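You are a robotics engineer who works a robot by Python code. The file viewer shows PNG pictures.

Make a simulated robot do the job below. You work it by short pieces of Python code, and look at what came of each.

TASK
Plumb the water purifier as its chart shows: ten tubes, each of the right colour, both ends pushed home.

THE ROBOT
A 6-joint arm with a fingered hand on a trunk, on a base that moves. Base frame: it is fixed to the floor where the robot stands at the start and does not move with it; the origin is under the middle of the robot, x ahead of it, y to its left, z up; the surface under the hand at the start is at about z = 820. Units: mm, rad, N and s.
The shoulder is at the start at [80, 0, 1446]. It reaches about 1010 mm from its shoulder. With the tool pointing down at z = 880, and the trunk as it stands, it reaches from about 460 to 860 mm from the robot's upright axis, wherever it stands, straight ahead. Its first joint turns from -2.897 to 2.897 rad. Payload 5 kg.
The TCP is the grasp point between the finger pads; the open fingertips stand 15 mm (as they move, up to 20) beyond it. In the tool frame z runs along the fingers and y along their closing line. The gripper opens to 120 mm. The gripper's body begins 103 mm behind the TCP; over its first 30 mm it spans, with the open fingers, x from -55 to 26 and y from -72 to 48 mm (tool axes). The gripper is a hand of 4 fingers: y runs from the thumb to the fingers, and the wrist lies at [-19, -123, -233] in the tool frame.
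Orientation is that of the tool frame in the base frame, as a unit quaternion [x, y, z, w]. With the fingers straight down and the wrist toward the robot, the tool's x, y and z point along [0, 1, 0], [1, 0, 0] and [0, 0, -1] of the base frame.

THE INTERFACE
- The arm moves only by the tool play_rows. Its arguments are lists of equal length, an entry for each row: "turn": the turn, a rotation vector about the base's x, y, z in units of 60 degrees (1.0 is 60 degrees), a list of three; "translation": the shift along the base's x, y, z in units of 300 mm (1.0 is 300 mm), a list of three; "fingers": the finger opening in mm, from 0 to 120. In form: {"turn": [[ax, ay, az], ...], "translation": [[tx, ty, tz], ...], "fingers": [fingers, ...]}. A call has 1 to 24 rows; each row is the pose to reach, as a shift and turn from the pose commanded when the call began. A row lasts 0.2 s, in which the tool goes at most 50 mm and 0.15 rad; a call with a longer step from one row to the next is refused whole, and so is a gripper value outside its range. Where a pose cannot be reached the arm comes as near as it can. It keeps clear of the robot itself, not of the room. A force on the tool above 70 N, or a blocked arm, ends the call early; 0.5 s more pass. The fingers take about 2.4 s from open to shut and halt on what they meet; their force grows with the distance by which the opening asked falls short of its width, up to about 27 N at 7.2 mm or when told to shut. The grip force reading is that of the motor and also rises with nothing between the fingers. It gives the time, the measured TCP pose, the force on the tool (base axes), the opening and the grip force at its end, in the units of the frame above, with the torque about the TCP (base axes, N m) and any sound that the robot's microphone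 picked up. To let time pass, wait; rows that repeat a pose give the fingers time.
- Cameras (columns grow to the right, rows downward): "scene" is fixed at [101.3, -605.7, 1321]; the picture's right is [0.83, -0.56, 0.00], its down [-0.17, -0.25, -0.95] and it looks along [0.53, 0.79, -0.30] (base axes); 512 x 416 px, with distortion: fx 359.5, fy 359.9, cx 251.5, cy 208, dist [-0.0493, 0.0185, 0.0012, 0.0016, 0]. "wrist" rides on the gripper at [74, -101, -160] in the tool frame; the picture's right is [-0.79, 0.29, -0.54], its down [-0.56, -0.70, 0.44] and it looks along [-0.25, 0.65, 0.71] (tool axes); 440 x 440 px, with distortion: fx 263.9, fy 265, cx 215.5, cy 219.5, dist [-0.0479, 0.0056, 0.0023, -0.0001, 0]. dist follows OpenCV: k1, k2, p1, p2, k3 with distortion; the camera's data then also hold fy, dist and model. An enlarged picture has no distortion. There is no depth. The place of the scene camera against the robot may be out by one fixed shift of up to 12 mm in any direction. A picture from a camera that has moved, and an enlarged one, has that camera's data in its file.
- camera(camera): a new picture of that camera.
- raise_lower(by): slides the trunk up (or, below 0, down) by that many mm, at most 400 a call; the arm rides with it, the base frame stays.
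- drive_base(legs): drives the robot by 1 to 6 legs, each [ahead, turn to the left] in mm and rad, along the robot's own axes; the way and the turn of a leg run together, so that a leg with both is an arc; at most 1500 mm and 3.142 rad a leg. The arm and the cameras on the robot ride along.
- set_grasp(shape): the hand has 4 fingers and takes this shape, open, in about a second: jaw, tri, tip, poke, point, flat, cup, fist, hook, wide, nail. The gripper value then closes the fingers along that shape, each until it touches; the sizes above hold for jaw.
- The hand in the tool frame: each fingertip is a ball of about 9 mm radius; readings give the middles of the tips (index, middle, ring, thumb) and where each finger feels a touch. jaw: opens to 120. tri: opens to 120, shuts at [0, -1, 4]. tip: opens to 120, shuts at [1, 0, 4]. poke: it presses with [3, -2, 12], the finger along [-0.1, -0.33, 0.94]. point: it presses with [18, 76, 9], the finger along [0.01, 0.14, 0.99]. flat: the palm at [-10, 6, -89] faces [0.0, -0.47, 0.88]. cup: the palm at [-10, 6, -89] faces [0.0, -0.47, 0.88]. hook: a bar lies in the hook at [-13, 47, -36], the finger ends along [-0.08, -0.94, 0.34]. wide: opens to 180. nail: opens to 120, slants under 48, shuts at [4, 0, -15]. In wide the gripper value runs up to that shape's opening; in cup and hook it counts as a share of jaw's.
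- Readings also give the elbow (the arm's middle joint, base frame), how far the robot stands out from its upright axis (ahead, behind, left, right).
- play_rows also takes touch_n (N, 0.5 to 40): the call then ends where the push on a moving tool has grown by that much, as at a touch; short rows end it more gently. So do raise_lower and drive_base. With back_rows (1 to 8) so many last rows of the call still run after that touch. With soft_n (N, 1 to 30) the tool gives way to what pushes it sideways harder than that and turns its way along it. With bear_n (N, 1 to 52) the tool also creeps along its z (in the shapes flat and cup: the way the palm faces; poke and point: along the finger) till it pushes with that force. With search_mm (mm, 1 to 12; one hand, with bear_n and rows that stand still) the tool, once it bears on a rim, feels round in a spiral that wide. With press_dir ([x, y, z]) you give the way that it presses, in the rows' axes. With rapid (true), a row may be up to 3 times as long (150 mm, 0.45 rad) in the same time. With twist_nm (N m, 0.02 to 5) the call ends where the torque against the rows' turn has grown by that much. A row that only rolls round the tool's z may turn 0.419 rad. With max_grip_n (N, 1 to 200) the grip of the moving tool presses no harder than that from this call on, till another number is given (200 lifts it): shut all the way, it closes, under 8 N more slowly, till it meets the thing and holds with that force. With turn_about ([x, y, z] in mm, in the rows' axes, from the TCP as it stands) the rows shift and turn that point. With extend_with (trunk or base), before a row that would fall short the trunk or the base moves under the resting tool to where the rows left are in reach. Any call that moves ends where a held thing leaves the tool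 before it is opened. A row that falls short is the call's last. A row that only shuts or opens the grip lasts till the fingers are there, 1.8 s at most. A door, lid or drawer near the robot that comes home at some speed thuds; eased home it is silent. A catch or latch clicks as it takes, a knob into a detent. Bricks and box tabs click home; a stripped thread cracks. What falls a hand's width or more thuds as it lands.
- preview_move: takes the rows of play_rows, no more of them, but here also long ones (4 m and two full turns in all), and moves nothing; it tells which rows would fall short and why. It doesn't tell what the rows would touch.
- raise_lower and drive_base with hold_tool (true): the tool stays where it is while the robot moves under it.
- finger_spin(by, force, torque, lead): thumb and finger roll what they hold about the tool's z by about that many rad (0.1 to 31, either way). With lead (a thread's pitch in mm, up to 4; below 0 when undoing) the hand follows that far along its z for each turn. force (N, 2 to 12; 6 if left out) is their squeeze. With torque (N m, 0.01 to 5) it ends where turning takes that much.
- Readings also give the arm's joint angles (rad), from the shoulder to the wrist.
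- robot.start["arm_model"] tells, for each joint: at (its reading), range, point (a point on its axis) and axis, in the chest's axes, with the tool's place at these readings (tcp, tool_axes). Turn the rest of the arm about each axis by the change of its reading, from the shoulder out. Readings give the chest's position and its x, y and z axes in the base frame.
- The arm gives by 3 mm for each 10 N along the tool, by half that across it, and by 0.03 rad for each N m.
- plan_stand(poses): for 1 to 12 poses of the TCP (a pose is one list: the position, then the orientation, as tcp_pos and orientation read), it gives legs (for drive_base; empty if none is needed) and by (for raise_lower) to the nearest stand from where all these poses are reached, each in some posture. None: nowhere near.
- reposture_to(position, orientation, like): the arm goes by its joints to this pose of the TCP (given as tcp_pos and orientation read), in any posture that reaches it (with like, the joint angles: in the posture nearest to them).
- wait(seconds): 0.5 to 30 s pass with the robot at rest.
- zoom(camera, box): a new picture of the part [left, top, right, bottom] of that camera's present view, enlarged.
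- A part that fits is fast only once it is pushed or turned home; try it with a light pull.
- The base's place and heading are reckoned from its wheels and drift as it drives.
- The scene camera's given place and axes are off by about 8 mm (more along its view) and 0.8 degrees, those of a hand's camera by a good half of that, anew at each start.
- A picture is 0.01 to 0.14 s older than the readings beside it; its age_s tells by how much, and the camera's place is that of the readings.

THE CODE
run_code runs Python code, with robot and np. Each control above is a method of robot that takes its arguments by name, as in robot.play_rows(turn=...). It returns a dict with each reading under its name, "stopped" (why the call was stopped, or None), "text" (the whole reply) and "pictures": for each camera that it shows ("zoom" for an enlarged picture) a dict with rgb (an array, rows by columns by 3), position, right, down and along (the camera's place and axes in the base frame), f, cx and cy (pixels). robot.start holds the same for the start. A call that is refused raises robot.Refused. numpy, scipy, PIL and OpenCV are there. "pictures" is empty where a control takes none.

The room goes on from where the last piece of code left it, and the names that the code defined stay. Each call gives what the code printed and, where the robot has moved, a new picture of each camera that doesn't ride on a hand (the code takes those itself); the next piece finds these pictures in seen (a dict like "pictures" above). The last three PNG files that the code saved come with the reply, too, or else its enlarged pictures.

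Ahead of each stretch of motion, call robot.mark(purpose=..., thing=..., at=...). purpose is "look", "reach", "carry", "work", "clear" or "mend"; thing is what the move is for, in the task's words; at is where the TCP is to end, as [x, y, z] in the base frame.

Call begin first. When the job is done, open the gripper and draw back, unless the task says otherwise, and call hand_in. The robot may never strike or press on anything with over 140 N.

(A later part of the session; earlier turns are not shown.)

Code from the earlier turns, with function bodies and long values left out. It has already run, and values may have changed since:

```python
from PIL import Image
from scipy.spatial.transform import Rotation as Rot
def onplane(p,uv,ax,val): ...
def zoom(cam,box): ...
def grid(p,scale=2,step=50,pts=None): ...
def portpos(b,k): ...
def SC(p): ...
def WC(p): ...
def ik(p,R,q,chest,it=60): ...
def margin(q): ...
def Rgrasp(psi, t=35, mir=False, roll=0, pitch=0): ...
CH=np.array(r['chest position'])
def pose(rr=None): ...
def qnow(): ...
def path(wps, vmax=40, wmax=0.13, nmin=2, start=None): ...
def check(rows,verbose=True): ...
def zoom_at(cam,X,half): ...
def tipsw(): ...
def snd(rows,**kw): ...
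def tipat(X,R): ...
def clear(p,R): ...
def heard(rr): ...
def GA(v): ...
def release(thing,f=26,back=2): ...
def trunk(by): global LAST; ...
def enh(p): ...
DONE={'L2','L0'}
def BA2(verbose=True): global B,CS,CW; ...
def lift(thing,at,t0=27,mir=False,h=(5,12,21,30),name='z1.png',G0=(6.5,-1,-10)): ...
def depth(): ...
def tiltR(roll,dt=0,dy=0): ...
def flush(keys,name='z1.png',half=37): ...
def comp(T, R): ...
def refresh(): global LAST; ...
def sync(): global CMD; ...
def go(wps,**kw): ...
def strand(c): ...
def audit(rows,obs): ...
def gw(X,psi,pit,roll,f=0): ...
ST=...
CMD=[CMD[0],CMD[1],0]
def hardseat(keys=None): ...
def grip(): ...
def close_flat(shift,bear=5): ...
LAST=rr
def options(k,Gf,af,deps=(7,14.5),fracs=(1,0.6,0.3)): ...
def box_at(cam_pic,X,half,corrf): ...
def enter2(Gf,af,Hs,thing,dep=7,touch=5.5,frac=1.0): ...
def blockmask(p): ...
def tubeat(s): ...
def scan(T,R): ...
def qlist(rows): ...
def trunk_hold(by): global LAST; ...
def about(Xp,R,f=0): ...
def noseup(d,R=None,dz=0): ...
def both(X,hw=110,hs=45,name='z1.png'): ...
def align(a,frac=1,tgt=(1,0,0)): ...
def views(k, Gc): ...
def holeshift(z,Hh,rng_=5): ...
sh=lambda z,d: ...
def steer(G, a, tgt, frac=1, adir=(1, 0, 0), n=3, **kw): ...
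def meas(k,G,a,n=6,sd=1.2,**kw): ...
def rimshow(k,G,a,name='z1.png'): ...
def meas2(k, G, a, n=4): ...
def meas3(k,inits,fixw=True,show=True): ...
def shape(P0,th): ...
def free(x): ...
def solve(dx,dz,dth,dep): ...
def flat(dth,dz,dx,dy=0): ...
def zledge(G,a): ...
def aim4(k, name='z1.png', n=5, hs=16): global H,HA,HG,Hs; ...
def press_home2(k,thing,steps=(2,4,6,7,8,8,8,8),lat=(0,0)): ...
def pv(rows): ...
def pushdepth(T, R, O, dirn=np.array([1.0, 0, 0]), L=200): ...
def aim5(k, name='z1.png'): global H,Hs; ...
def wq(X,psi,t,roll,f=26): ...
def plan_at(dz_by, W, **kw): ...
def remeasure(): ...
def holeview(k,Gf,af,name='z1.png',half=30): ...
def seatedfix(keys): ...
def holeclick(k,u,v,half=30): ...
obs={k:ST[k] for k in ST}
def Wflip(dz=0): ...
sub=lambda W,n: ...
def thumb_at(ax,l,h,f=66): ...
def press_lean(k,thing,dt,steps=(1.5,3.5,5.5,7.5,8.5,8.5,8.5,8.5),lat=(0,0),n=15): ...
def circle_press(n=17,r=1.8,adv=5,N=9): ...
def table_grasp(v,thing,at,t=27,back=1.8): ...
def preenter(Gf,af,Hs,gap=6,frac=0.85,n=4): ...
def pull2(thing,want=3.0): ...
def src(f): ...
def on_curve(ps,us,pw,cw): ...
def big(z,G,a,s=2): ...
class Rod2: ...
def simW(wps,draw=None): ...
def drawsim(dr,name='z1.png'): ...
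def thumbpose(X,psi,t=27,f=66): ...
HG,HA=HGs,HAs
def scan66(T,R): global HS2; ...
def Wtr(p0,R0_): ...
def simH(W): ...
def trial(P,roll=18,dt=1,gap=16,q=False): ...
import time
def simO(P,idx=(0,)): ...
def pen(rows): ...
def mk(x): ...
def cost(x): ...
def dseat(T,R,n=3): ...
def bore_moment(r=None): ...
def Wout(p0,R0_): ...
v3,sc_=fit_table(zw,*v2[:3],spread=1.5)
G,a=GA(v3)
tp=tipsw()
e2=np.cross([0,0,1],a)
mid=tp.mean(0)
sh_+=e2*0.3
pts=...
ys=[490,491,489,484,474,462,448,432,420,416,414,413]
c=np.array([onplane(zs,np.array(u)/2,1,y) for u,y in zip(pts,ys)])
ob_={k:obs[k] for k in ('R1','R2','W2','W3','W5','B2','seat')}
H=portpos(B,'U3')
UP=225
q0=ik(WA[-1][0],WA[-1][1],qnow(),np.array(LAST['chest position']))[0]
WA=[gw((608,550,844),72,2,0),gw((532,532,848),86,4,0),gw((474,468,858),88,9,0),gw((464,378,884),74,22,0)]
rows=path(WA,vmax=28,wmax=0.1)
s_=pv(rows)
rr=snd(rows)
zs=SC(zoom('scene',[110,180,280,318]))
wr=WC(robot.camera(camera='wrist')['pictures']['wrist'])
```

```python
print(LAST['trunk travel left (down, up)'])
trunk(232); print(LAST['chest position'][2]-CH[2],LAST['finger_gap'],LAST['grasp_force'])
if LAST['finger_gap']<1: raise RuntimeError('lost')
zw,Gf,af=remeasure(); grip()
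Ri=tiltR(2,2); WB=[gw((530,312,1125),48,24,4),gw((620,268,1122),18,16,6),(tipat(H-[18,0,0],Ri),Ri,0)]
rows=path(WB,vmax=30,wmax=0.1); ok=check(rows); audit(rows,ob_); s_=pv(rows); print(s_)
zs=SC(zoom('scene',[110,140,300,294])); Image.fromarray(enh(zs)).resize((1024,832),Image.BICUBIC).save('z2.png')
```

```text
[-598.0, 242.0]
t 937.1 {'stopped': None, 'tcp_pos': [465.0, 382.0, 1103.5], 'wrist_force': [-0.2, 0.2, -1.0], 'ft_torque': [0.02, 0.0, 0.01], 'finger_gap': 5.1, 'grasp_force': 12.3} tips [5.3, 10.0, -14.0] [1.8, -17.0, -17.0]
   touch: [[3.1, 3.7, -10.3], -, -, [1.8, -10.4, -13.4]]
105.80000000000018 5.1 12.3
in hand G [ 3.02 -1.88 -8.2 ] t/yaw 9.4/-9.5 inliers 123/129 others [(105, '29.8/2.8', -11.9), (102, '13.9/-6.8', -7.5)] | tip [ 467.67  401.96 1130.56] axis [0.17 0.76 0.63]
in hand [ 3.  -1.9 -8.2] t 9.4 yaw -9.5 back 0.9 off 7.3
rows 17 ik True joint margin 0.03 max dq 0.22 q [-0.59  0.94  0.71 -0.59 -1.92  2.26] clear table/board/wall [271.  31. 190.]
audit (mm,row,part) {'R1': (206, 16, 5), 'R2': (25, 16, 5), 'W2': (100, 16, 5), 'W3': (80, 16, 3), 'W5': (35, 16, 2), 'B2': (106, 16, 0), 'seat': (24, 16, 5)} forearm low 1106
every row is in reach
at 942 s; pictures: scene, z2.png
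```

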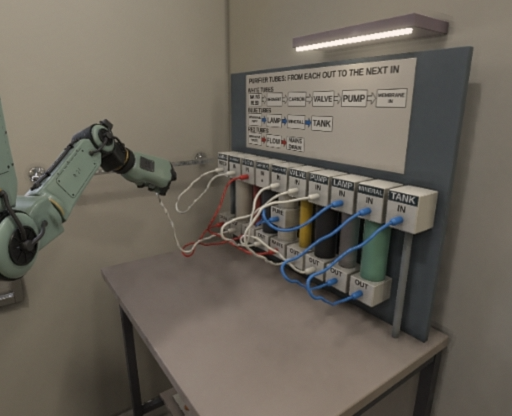

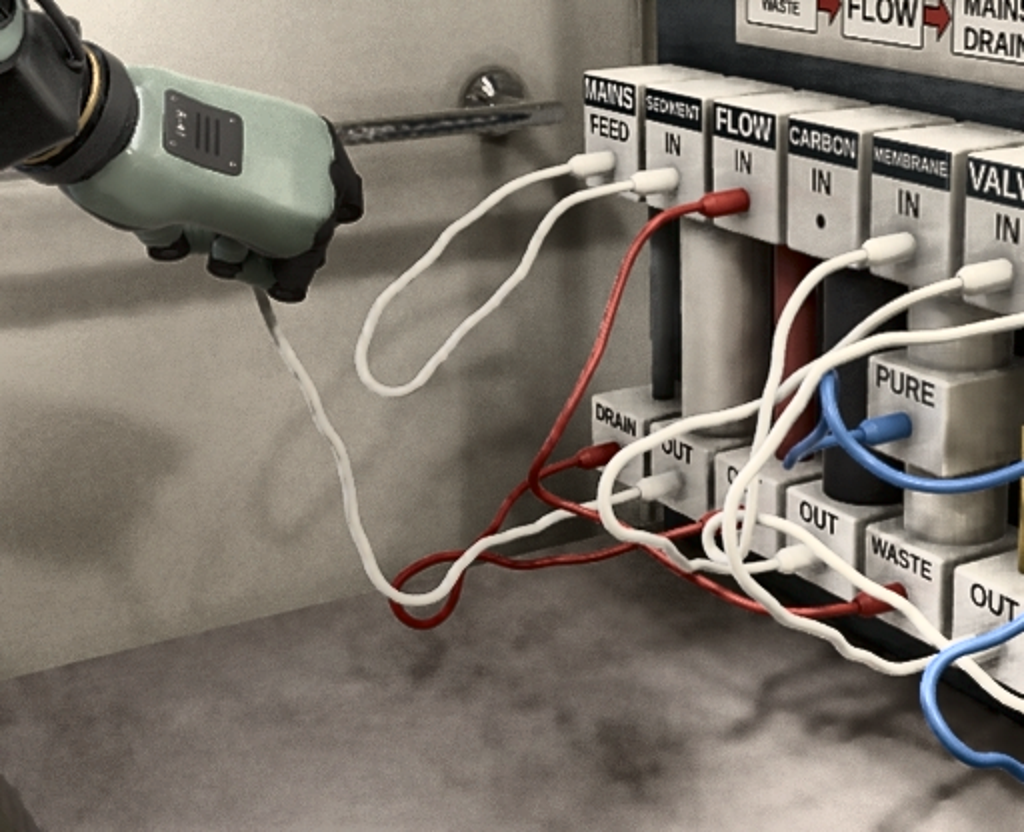

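```python
Re=Rgrasp(-2,17,False,0); WB=[wq((530,314,1122),44,48,4,0),wq((622,268,1120),16,38,5,0),(tipat(H-[17,0,0],Re),Re,0)]
rows=path(WB,vmax=30,wmax=0.1); assert check(rows); s_=pv(rows); assert 'every row' in s_
rr=snd(rows)
if rr['stopped'] or rr['finger_gap']<1: raise RuntimeError('stop')
refresh(); Gf,af=aim5('U3'); holeview('U3',Gf,af,'z2.png'); options('U3',Gf,af,deps=(-6,7,14.5))
zc=WC(zoom_at('wrist',Gf+12*af,37)); big(zc,Gf,af).save('z3.png')
```

```text
rows 16 ik True joint margin 0.13 max dq 0.17 q [-0.61  0.8   0.93 -0.71 -1.87  2.15] clear table/board/wall [270.  36. 193.]
t 945.5 {'stopped': None, 'tcp_pos': [703.6, 253.0, 1097.9], 'wrist_force': [-0.4, -0.1, 0.5], 'ft_torque': [0.03, -0.02, -0.05], 'finger_gap': 2.9, 'grasp_force': 12.6} tips [4.7, 9.0, -14.4] [2.7, -18.3, -14.5]
   touch: [[1.6, 2.4, -8.6], -, -, [0.2, -10.4, -7.4]] | joints allow a turn about the tool's z of: [0.698, -4.712]
in hand G [ 4.04 -2.54 -6.  ] t/yaw 0.4/1.1 inliers 122/133 others [(112, '5.5/4.6', -4.5), (93, '19.4/13.7', -4.9)] | tip [ 735.04  254.8  1113.76] axis [ 0.96 -0.06  0.29]
in hand [ 4.  -2.5 -6. ] t 0.4 yaw 1.1 back 0.5 off 9.5
TIP-HOLE [-15.57  -4.03   4.2 ] axis deg [-3.37 16.34] seen []
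camera [ 732.14  354.07 1270.48]
1 -6 [291.4  17.1 192.9] [(7, 17.1), (4, 17.2), (3, 21.1)] seat 22(5) ([-0.56, 1.08, 0.44, -0.57, -1.83, 2.05], 0.18)
1 7 [291.4   4.5 192.9] [(7, 4.5), (4, 5.6), (3, 8.1)] seat 20(5) None
1 14.5 [291.4  -2.5 192.9] [(7, -2.5), (4, -0.3), (3, 0.6)] seat 20(5) None
0.6 -6 [287.7  24.5 191.3] [(7, 24.5), (5, 25.7), (2, 26.7)] seat 21(5) ([-0.58, 0.96, 0.67, -0.62, -1.87, 2.08], 0.14)
0.6 7 [287.7  11.6 191.3] [(7, 11.6), (5, 12.7), (2, 13.8)] seat 18(5) ([-0.57, 1.03, 0.53, -0.61, -1.8, 2.12], 0.21)
0.6 14.5 [287.7   4.1 191.3] [(7, 4.1), (5, 5.2), (2, 6.4)] seat 18(5) ([-0.56, 1.09, 0.4, -0.61, -1.74, 2.15], 0.26)
0.3 -6 [284.9  25.7 189.7] [(5, 25.7), (0, 27.8), (1, 27.9)] seat 20(5) ([-0.59, 0.89, 0.77, -0.66, -1.86, 2.13], 0.15)
0.3 7 [284.9  12.7 189.7] [(5, 12.7), (0, 14.8), (1, 14.9)] seat 17(5) ([-0.58, 0.95, 0.66, -0.65, -1.81, 2.15], 0.2)
0.3 14.5 [284.9   5.2 189.7] [(5, 5.2), (0, 7.3), (1, 7.4)] seat 17(5) ([-0.58, 0.99, 0.58, -0.65, -1.77, 2.17], 0.23)
at 946 s; pictures: scene, z1.png, z2.png, z3.png
```

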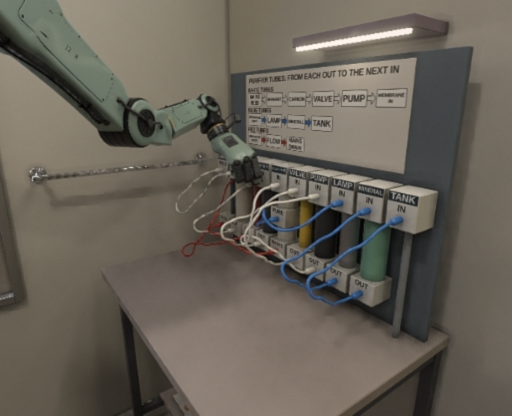

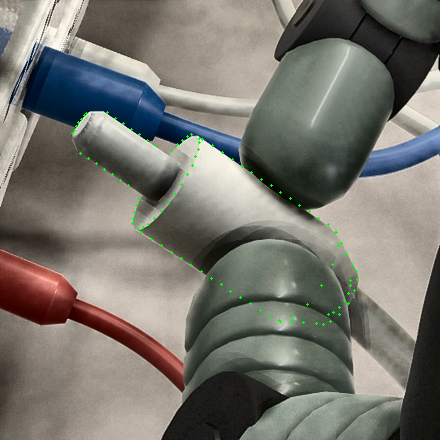

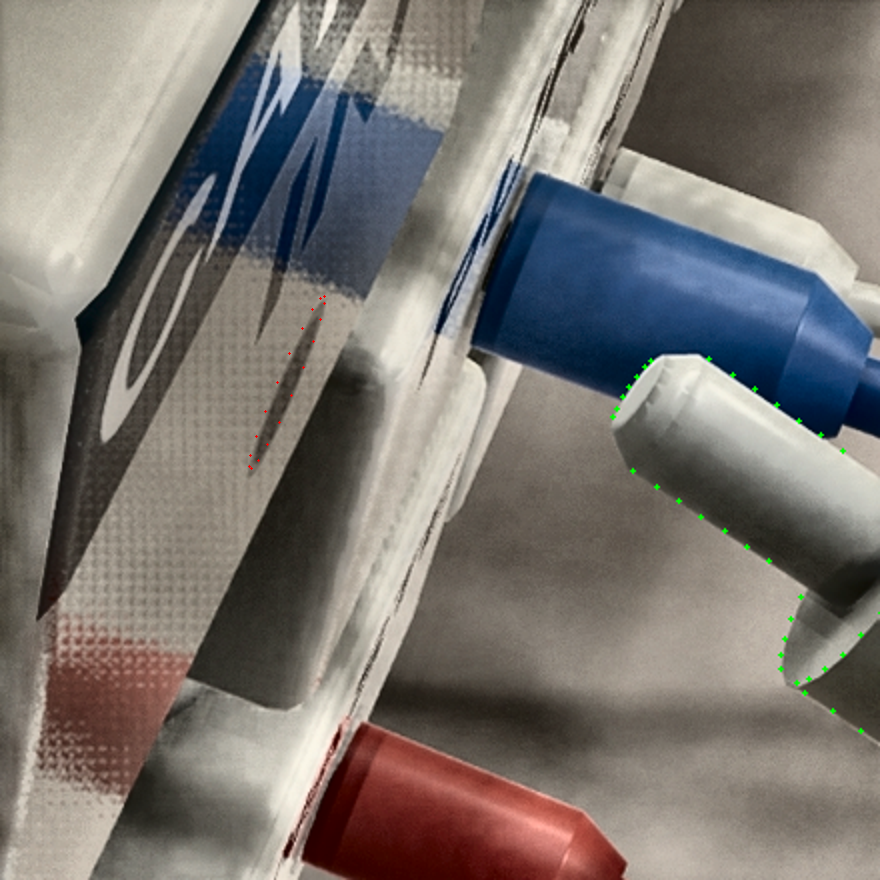

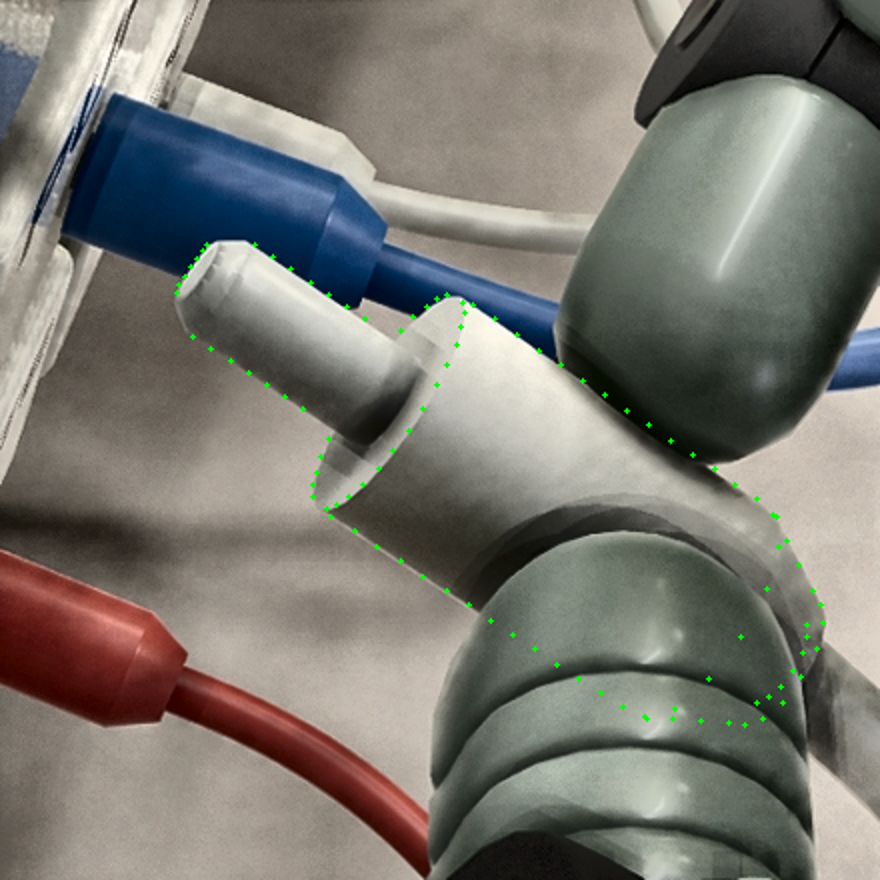

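```python
Hs=holeclick('U3',288,386)
robot.mark(purpose='work',thing='white plug into CARBON IN',at=(pose()[0]+[30,4,2]).tolist())
p_,R_=pose(); R1_=Rot.from_rotvec([0,0,np.radians(3.0)]).as_matrix()@R_@Rot.from_rotvec([0,np.radians(-5),0]).as_matrix(); print(R1_@HA)
Tc,Rc=comp(tipat(Hs-[4.5,0,0],R1_),R1_); rows=path([(Tc,Rc,0)],vmax=8,wmax=0.05); assert check(rows); assert 'every row' in pv(rows)
rr=snd(rows+[rows[-1]]); zw,Gf,af=remeasure(); grip(); print('tip-hole',Gf+30*af-Hs,np.degrees(af[1:])); holeview('U3',Gf,af,'z1.png')
Image.fromarray(enh(zoom_at('scene',H-[15,0,0],14))).resize((1024,832),Image.BICUBIC).save('z2.png')
```

```text
hole shift [-0.09  0.13 -0.09]
[ 0.98 -0.01  0.2 ]
rows 5 ik True joint margin 0.14 max dq 0.04 q [-0.59  0.88  0.81 -0.67 -1.85  2.08] clear table/board/wall [284.  26. 193.]
t 947.3 {'stopped': None, 'tcp_pos': [712.7, 255.5, 1097.7], 'wrist_force': [-0.5, 1.7, 0.1], 'ft_torque': [0.01, 0.0, -0.05], 'finger_gap': 3.7, 'grasp_force': 12.1} tips [5.8, 9.4, -14.7] [2.7, -18.3, -14.5]
   touch: [[1.6, 3.1, -7.8], -, -, [0.0, -10.9, -7.8]] | joints allow a turn about the tool's z of: [0.349, -4.014]
in hand G [ 4.06 -2.62 -6.12] t/yaw 0.4/1.2 inliers 117/133 others [(101, '5.4/4.6', -4.5), (83, '19.0/13.4', -4.7)] | tip [ 745.32  259.67 1108.83] axis [ 0.98 -0.01  0.2 ]
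in hand [ 4.1 -2.6 -6.1] t 0.4 yaw 1.2 back 0.5 off 9.4
tip-hole [-5.2   0.7  -0.64] [-0.5  11.58]
camera [ 750.67  359.16 1265.19]
at 948 s; pictures: scene, z1.png, z2.png
```

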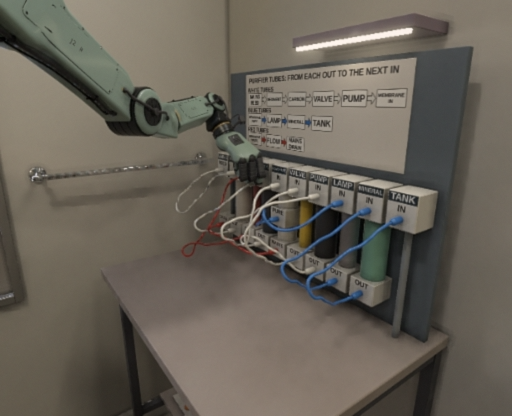

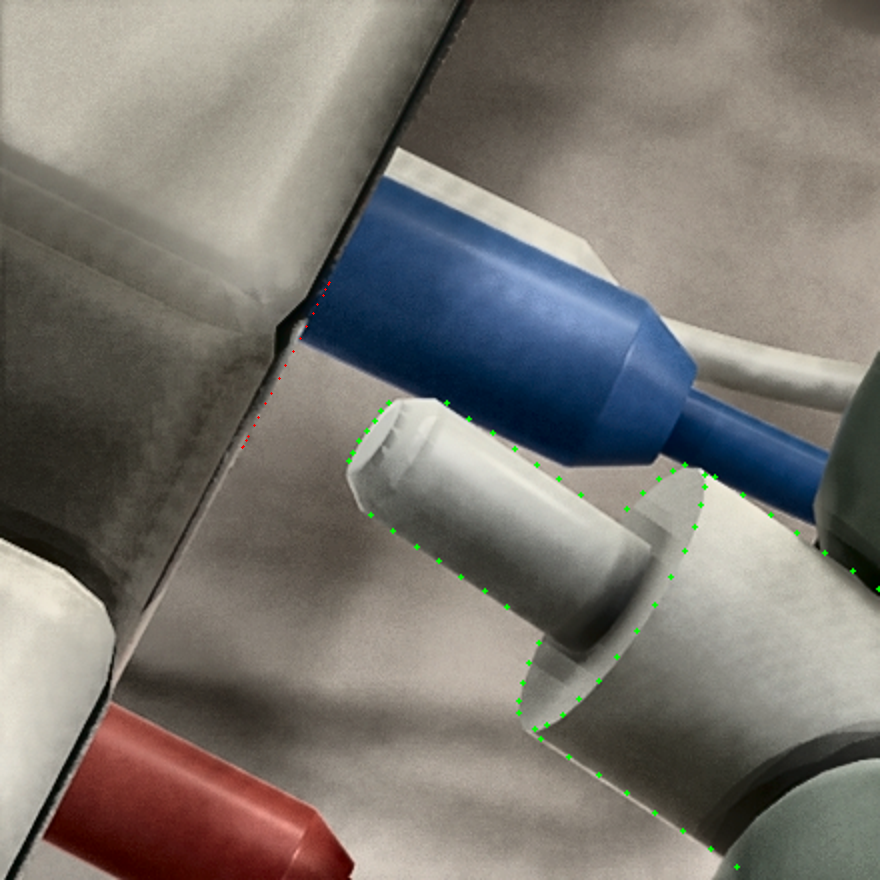

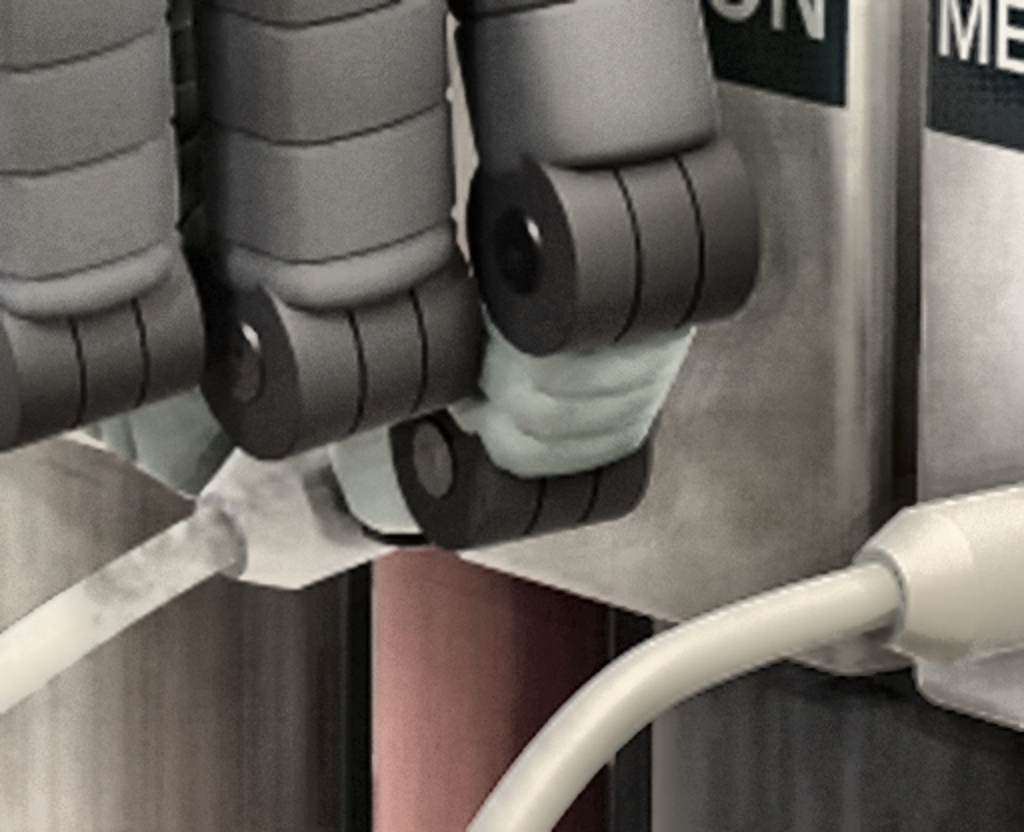

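```python
rr=enter2(Gf,af,Hs+[0,0,0.2],'white plug into CARBON IN',dep=5.8,touch=5,frac=0.45); print(bore_moment())
zw,Gf,af=remeasure(); grip(); print('tip-hole',Gf+30*af-Hs,np.degrees(af[1:])); big(zw,Gf,af).save('z1.png')
Image.fromarray(enh(zoom_at('scene',H-[15,0,0],14))).resize((1024,832),Image.BICUBIC).save('z2.png')
```

```text
clearance at entry [287.5  13.4 195.7] home [287.5   4.8 195.7] seated 20(5)
t 949.8 {'stopped': "stopped in row 6: the force on the tool changed by as much as was asked; the commanded pose now lies on the row's line, as far along as the tool got", 'tcp_pos': [722.8, 253.5, 1101.3], 'wrist_force': [-0.4, 0.5, -0.2], 'ft_torque': [0.0, 0.01, -0.01], 'finger_gap': 3.2, 'grasp_force': 27.1} tips [6.3, 10.3, -13.0] [1.1, -16.3, -15.7]
   touch: [[1.8, 4.0, -6.9], -, -, [-1.6, -10.4, -7.4]] | joints allow a turn about the tool's z of: [0.0, -3.665] | stopped in row 6: the force on the tool changed by as much as was asked; the commanded pose now lies on the row's line, as far along as the tool got
depth by hand 5.2 tip-hole [ 5.19 -2.   -1.37]
[ 0.01  0.01 -0.03]
in hand G [-0.25  0.53 -2.63] t/yaw 9.8/2.9 inliers 65/119 others [(64, '5.9/-0.4', -4.9), (59, '-0.4/-5.1', -5.0)] | tip [ 752.04  252.87 1099.42] axis [ 1.   -0.03 -0.05]
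in hand [-0.3  0.5 -2.6] t 9.8 yaw 2.9 back -1.6 off 13.3
tip-hole [  1.52  -6.1  -10.05] [-1.75 -2.98]
at 950 s; pictures: scene, z1.png, z2.png
```

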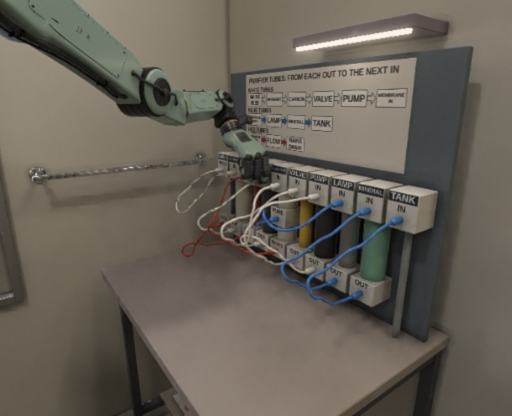

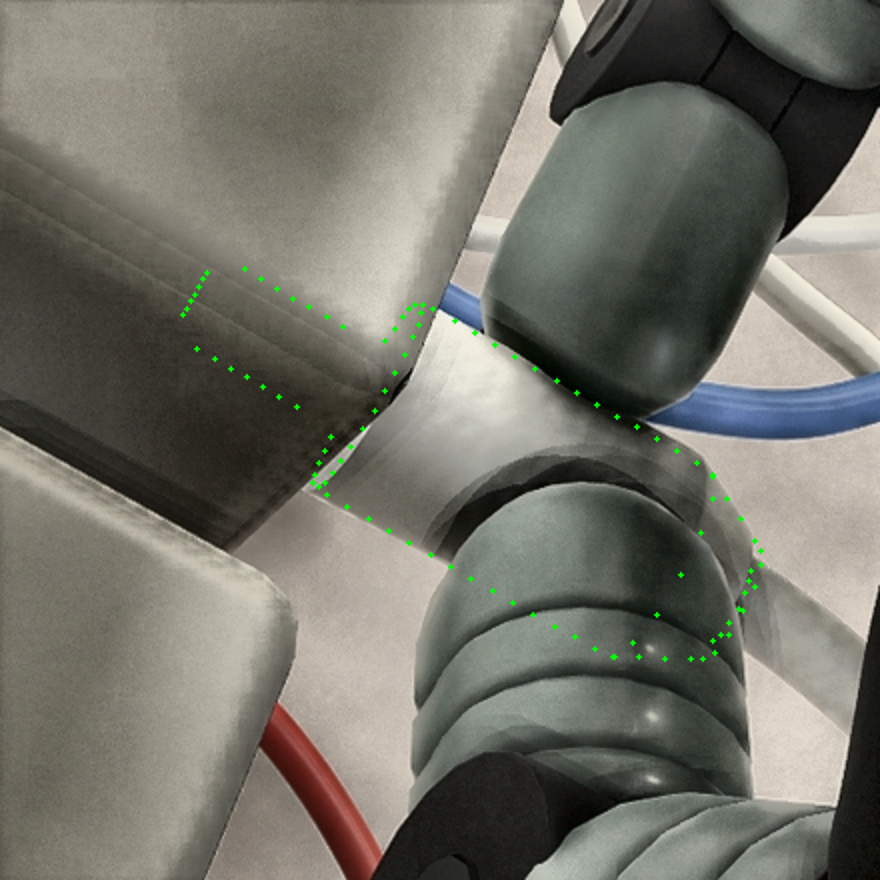

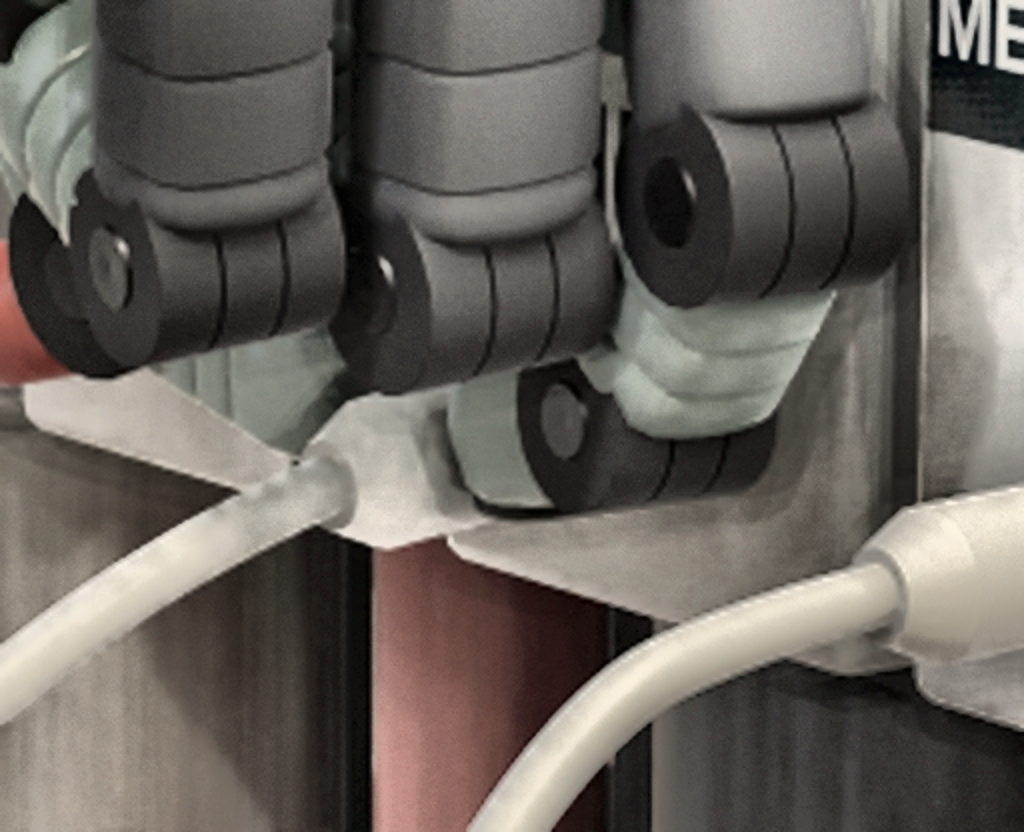

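```python
def cone_from_scene(u,v,y):
    z=SC(zoom_at('scene',H-[15,0,0],14)); return onplane(z,(np.array([u,v])-0.5)/2,1,y)
c0=cone_from_scene(218,535,260.1); c1=cone_from_scene(330,492,259.0); dS3=np.array([702.2,260.1,1100.0])-c0; print(c0,c1+dS3)
cone=c1+dS3; a_=Hs+[3,0,0]-cone; a_/=np.linalg.norm(a_); G_=cone+14*a_; p_,R_=pose(); HG=R_.T@(G_-p_); HA=R_.T@a_; grip(); print('depth %.1f'%depth(),np.degrees(a_[1:]))
sync(); p0,R0_=CMD[0].copy(),CMD[1].copy(); M=Hs+[2,0,0]; rows=[]
for u in (0.15,0.4,0.68,0.9,1,1):
    Q=Rot.from_rotvec(np.radians([6*u,3.5*u,0])).as_matrix(); rows.append((M+Q@(p0-M)+np.array([2.0,0.6,1.8])*u,Q@R0_,0))
print([round(float(clear(p+[1,0,0],R)[1]),1) for p,R,f in rows],dseat(*rows[-1][:2]),check(rows),pv(rows+[(rows[-1][0]+[d,0,0],rows[-1][1],0) for d in (4,8,12,16)]), rows[-1][1][:,2])
```

```text
[ 702.03  260.1  1101.93] [ 714.61  259.   1102.92]
in hand [ 6.6 -4.6 -6.1] t -2.8 yaw 1.2 back 2.5 off 9.5
depth 7.5 [-0.05  9.51]
rows 6 ik True joint margin 0.18 max dq 0.03 q [-0.53  1.    0.63 -0.51 -1.83  2.02] clear table/board/wall [288.   7. 200.]
[12.0, 10.2, 8.1, 6.5, 5.8, 5.8] [(3, 18.0), (2, 18.0), (5, 23.3)] True every row is in reach [ 0.06  0.11 -0.99]
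at 950 s; pictures: scene, 2844_zoom.png, 2846_zoom.png
```

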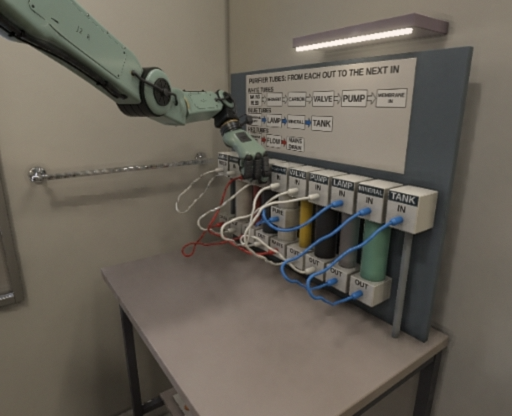

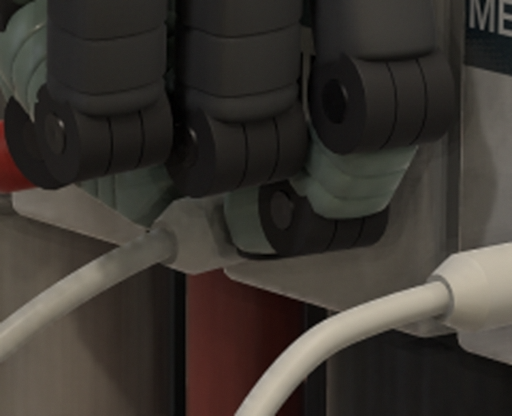

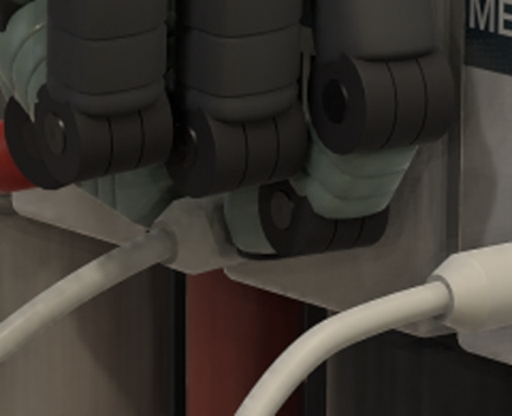

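```python
cone=cone_from_scene(330,492,256.8)+dS3; a_=Hs+[3,0,0]-cone; a_/=np.linalg.norm(a_); G_=cone+14*a_; p_,R_=pose(); HG=R_.T@(G_-p_); HA=R_.T@a_; grip(); print('depth %.1f'%depth(),np.degrees(a_[1:]))
rows=[]
for u in (0.15,0.4,0.68,0.9,1,1):
    Q=Rot.from_rotvec(np.radians([6*u,3.5*u,0])).as_matrix(); rows.append((M+Q@(p0-M)+np.array([2.0,1.4,1.8])*u,Q@R0_,0))
rr=snd(rows,bear_n=6,press_dir=[1,0,0]); print('depth %.1f'%depth(),bore_moment(),clear(*pose()))
zw=WC(zoom_at('wrist',pose()[0]+pose()[1]@HG,42)); Image.fromarray(enh(zw)).resize((880,880),Image.BICUBIC).save('z1.png')
Image.fromarray(enh(zoom_at('scene',H-[15,0,0],14))).resize((1024,832),Image.BICUBIC).save('z2.png')
```

```text
in hand [ 5.1 -3.1 -6.6] t -1.6 yaw -1.9 back 1.4 off 9.0
depth 6.0 [3.03 8.36]
t 951.2 {'stopped': None, 'tcp_pos': [724.1, 255.9, 1102.5], 'wrist_force': [-4.7, -2.7, -1.6], 'ft_torque': [0.05, -0.02, -0.09], 'finger_gap': 2.8, 'grasp_force': 27.0} tips [6.3, 10.3, -13.0] [1.3, -15.8, -15.4]
   touch: [[2.1, 4.2, -7.3], -, -, [-1.6, -10.0, -7.8]] | joints allow a turn about the tool's z of: [0.0, -3.491]
depth 8.2 [ 0.04 -0.04 -0.02] (np.float64(293.5689355026543), np.float64(6.548800520454847), np.float64(218.65602422777465))
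at 954 s; pictures: scene, z1.png, z2.png
```

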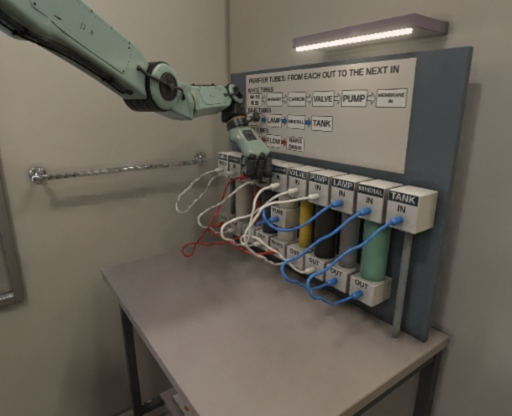

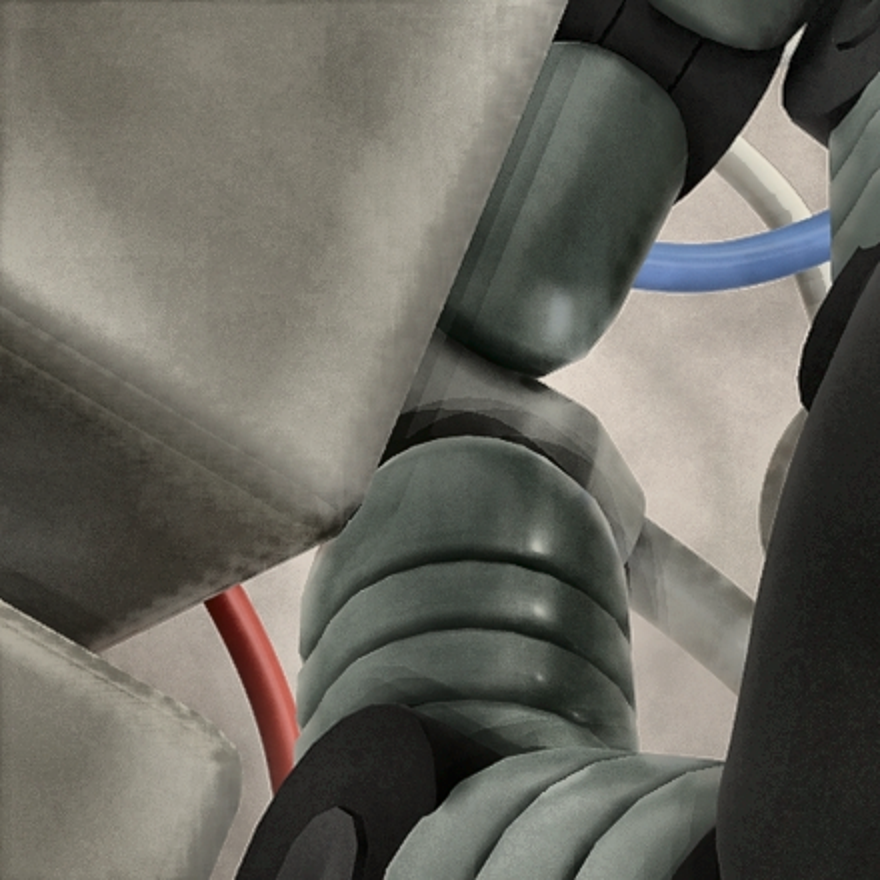

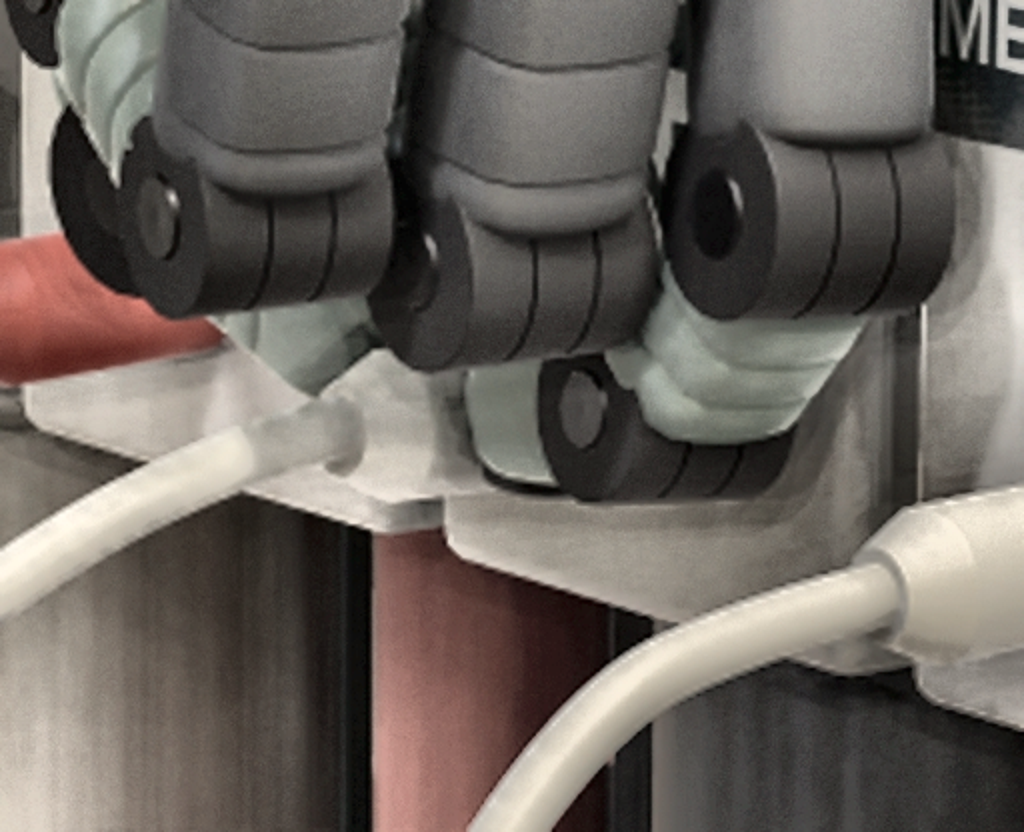

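```python
cone=cone_from_scene(342,432,258.6)+dS3; a_=Hs+[3,0,0]-cone; a_/=np.linalg.norm(a_); G_=cone+14*a_; p_,R_=pose(); HG=R_.T@(G_-p_); HA=R_.T@a_; grip(); print('depth %.1f'%depth(),np.degrees(a_[1:]))
sync(); p0,R0_=CMD[0].copy(),CMD[1].copy(); pv_=HG-1.0*HA; rows=[]; l=np.array([0,0.0,0.5])
for dx,dt in ((1.5,0.7),(3.5,1.7),(5.5,2.7),(7,3.3),(8,3.5),(8,3.5),(8,3.5),(8,3.5)):
    R=R0_@Rot.from_rotvec([0,np.radians(dt),0]).as_matrix(); rows.append((p0+(R0_-R)@pv_+l+[dx,0,0],R,0))
print([round(float(clear(p,R)[1]),1) for p,R,f in rows],pv(rows+[(rows[-1][0]+[6,0,0],rows[-1][1],0)]))
rr=snd(rows,bear_n=15,press_dir=[1,0,0]); print('depth %.1f'%depth(),bore_moment(),clear(*pose())); ok=heard(rr); print(ok)
Image.fromarray(enh(zoom_at('scene',H-[15,0,0],14))).resize((1024,832),Image.BICUBIC).save('z2.png')
```

```text
in hand [ 6.  -3.4 -5.9] t 2.0 yaw 0.1 back 2.7 off 9.5
depth 9.2 [0.56 1.03]
[4.6, 4.1, 3.7, 3.1, 2.5, 2.5, 2.5, 2.5] every row is in reach
t 960.0 {'stopped': None, 'tcp_pos': [732.9, 257.1, 1101.2], 'wrist_force': [-14.1, -1.4, -2.8], 'ft_torque': [0.0, -0.12, -0.09], 'finger_gap': 2.7, 'grasp_force': 27.1} tips [6.3, 10.3, -13.0] [0.9, -16.1, -16.2]
   mean force: [-12.33, -1.9, -3.02] | touch: [[0.5, 4.3, -7.2], -, -, [-3.1, -9.4, -7.8]] | joints allow a turn about the tool's z of: [0.175, -3.491] | heard: snap
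depth 17.6 [-0.01 -0.06 -0.09] (np.float64(292.43318837738684), np.float64(3.285637222665553), np.float64(217.1718544092878))
True
at 960 s; pictures: scene, z2.png
```

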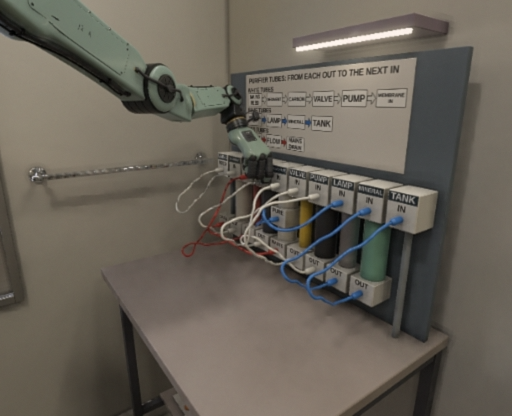

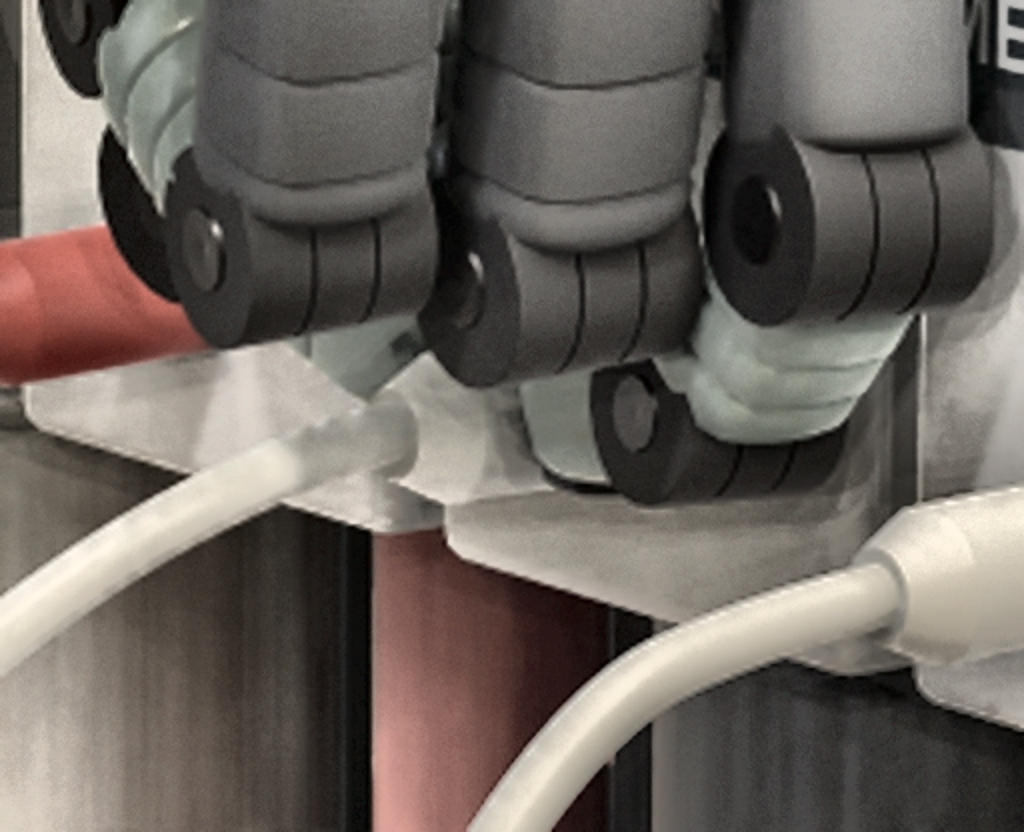

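```python
pull2('white plug in CARBON IN'); DONE.add('U3'); print(LAST['wrist_force'],LAST['finger_gap'],LAST['grasp_force'])
print(cone_from_scene(395,432,258.9)+dS3, Hs[0]-29.5)
Image.fromarray(enh(zoom_at('scene',H-[15,0,0],14))).resize((1024,832),Image.BICUBIC).save('z2.png')
obs['seat']=hardseat(); obs['W1']=strand([[721,259,1109],[690,260,1102],[650,268,1070],[600,285,1020],[560,310,970],[560,350,935],[620,390,910],[721,413,909]])
def Wend(p0,R0_): return [(p0+R0_@[0,0,-18]+[-5,0,0],Rgrasp(2,11,False,6),26),wq((690,262,1150),10,28,6,32),wq((610,275,1175),30,42,4,44),wq((520,300,1180),52,48,0,60)]
p0,R0_=pose(); rows=path(Wend(p0,R0_),start=[p0,R0_,26]); check(rows); audit(rows,obs); print(pv(rows))
```

```text
pull 4.6 N, hand moved -1.5
[4.6, 0.3, -3.9] 2.7 26.8
[ 722.24  258.9  1107.97] 721.0255194719141
rows 12 ik True joint margin 0.11 max dq 0.21 q [-0.79 -0.02  2.21 -0.58 -1.34  1.63] clear table/board/wall [306.  11. 220.]
audit (mm,row,part) {'B2': (115, 0, 0), 'W3': (86, 0, 3), 'W5': (31, 0, 2), 'R1': (226, 0, 5), 'R2': (38, 0, 5), 'W2': (107, 3, 5), 'W4': (156, 0, 3), 'seat': (13, 0, 1), 'B3': (307, 0, 3), 'B1': (384, 0, 3), 'W1': (18, 0, 1)} forearm low 1126
every row is in reach
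at 961 s; pictures: scene, z2.png
```

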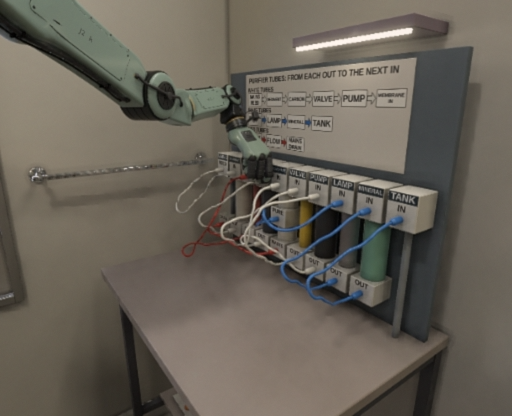

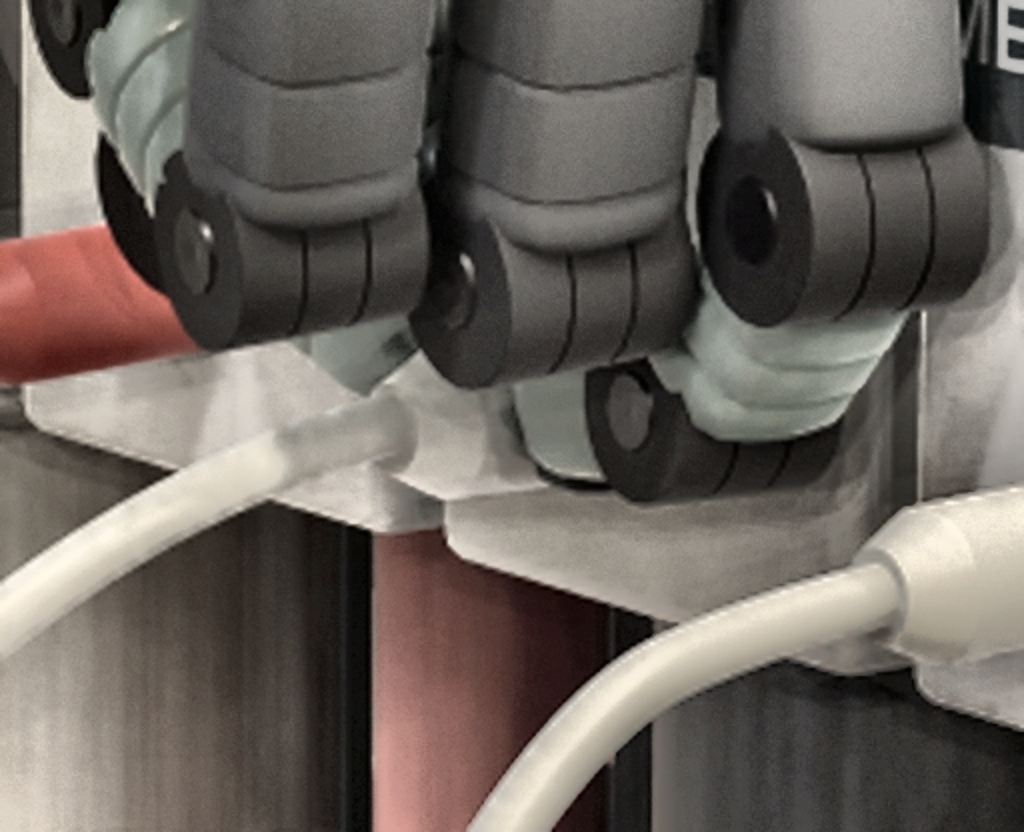

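```python
release('white plug in CARBON IN'); time.sleep(0.5); sync()
p0,R0_=CMD[0].copy(),CMD[1].copy()
W1_=[(p0+R0_@[0,0,-16]+[-4,0,0],Rgrasp(2,10,False,6),26),wq((712,261,1146),5,17,6,30)]
rows=path(W1_); assert check(rows); audit(rows,obs); assert 'every row' in pv(rows)
robot.mark(purpose='clear',thing='finished purifier',at=wq((520,300,1180),52,48,0)[0].tolist())
go(W1_,quiet=True); print(LAST['wrist_force'],LAST['finger_gap'])
wr=WC(robot.camera(camera='wrist')['pictures']['wrist']); print(wr['position']); Image.fromarray(enh(wr)).resize((880,880),Image.BICUBIC).save('z2.png')
flush(['U2','U3','U4','U5','U6','M4','L2','L3','L4','L5','L6','L1'])
```

```text
rows 4 ik True joint margin 0.12 max dq 0.19 q [-0.58  0.77  1.13 -0.64 -1.88  1.97] clear table/board/wall [303.   9. 218.]
audit (mm,row,part) {'B2': (113, 0, 0), 'W3': (87, 0, 3), 'W5': (32, 0, 2), 'R1': (222, 0, 5), 'R2': (35, 0, 5), 'W2': (104, 0, 5), 'W4': (158, 0, 3), 'seat': (12, 0, 1), 'B3': (309, 0, 3), 'B1': (386, 0, 3), 'W1': (18, 0, 1)} forearm low 1236
settled by [ 1.56  2.57 -0.49]
[-0.1, -0.3, 0.0] 29.3
[ 727.39  347.14 1311.9 ]
at 963 s; pictures: scene, z2.png, z1.png
```

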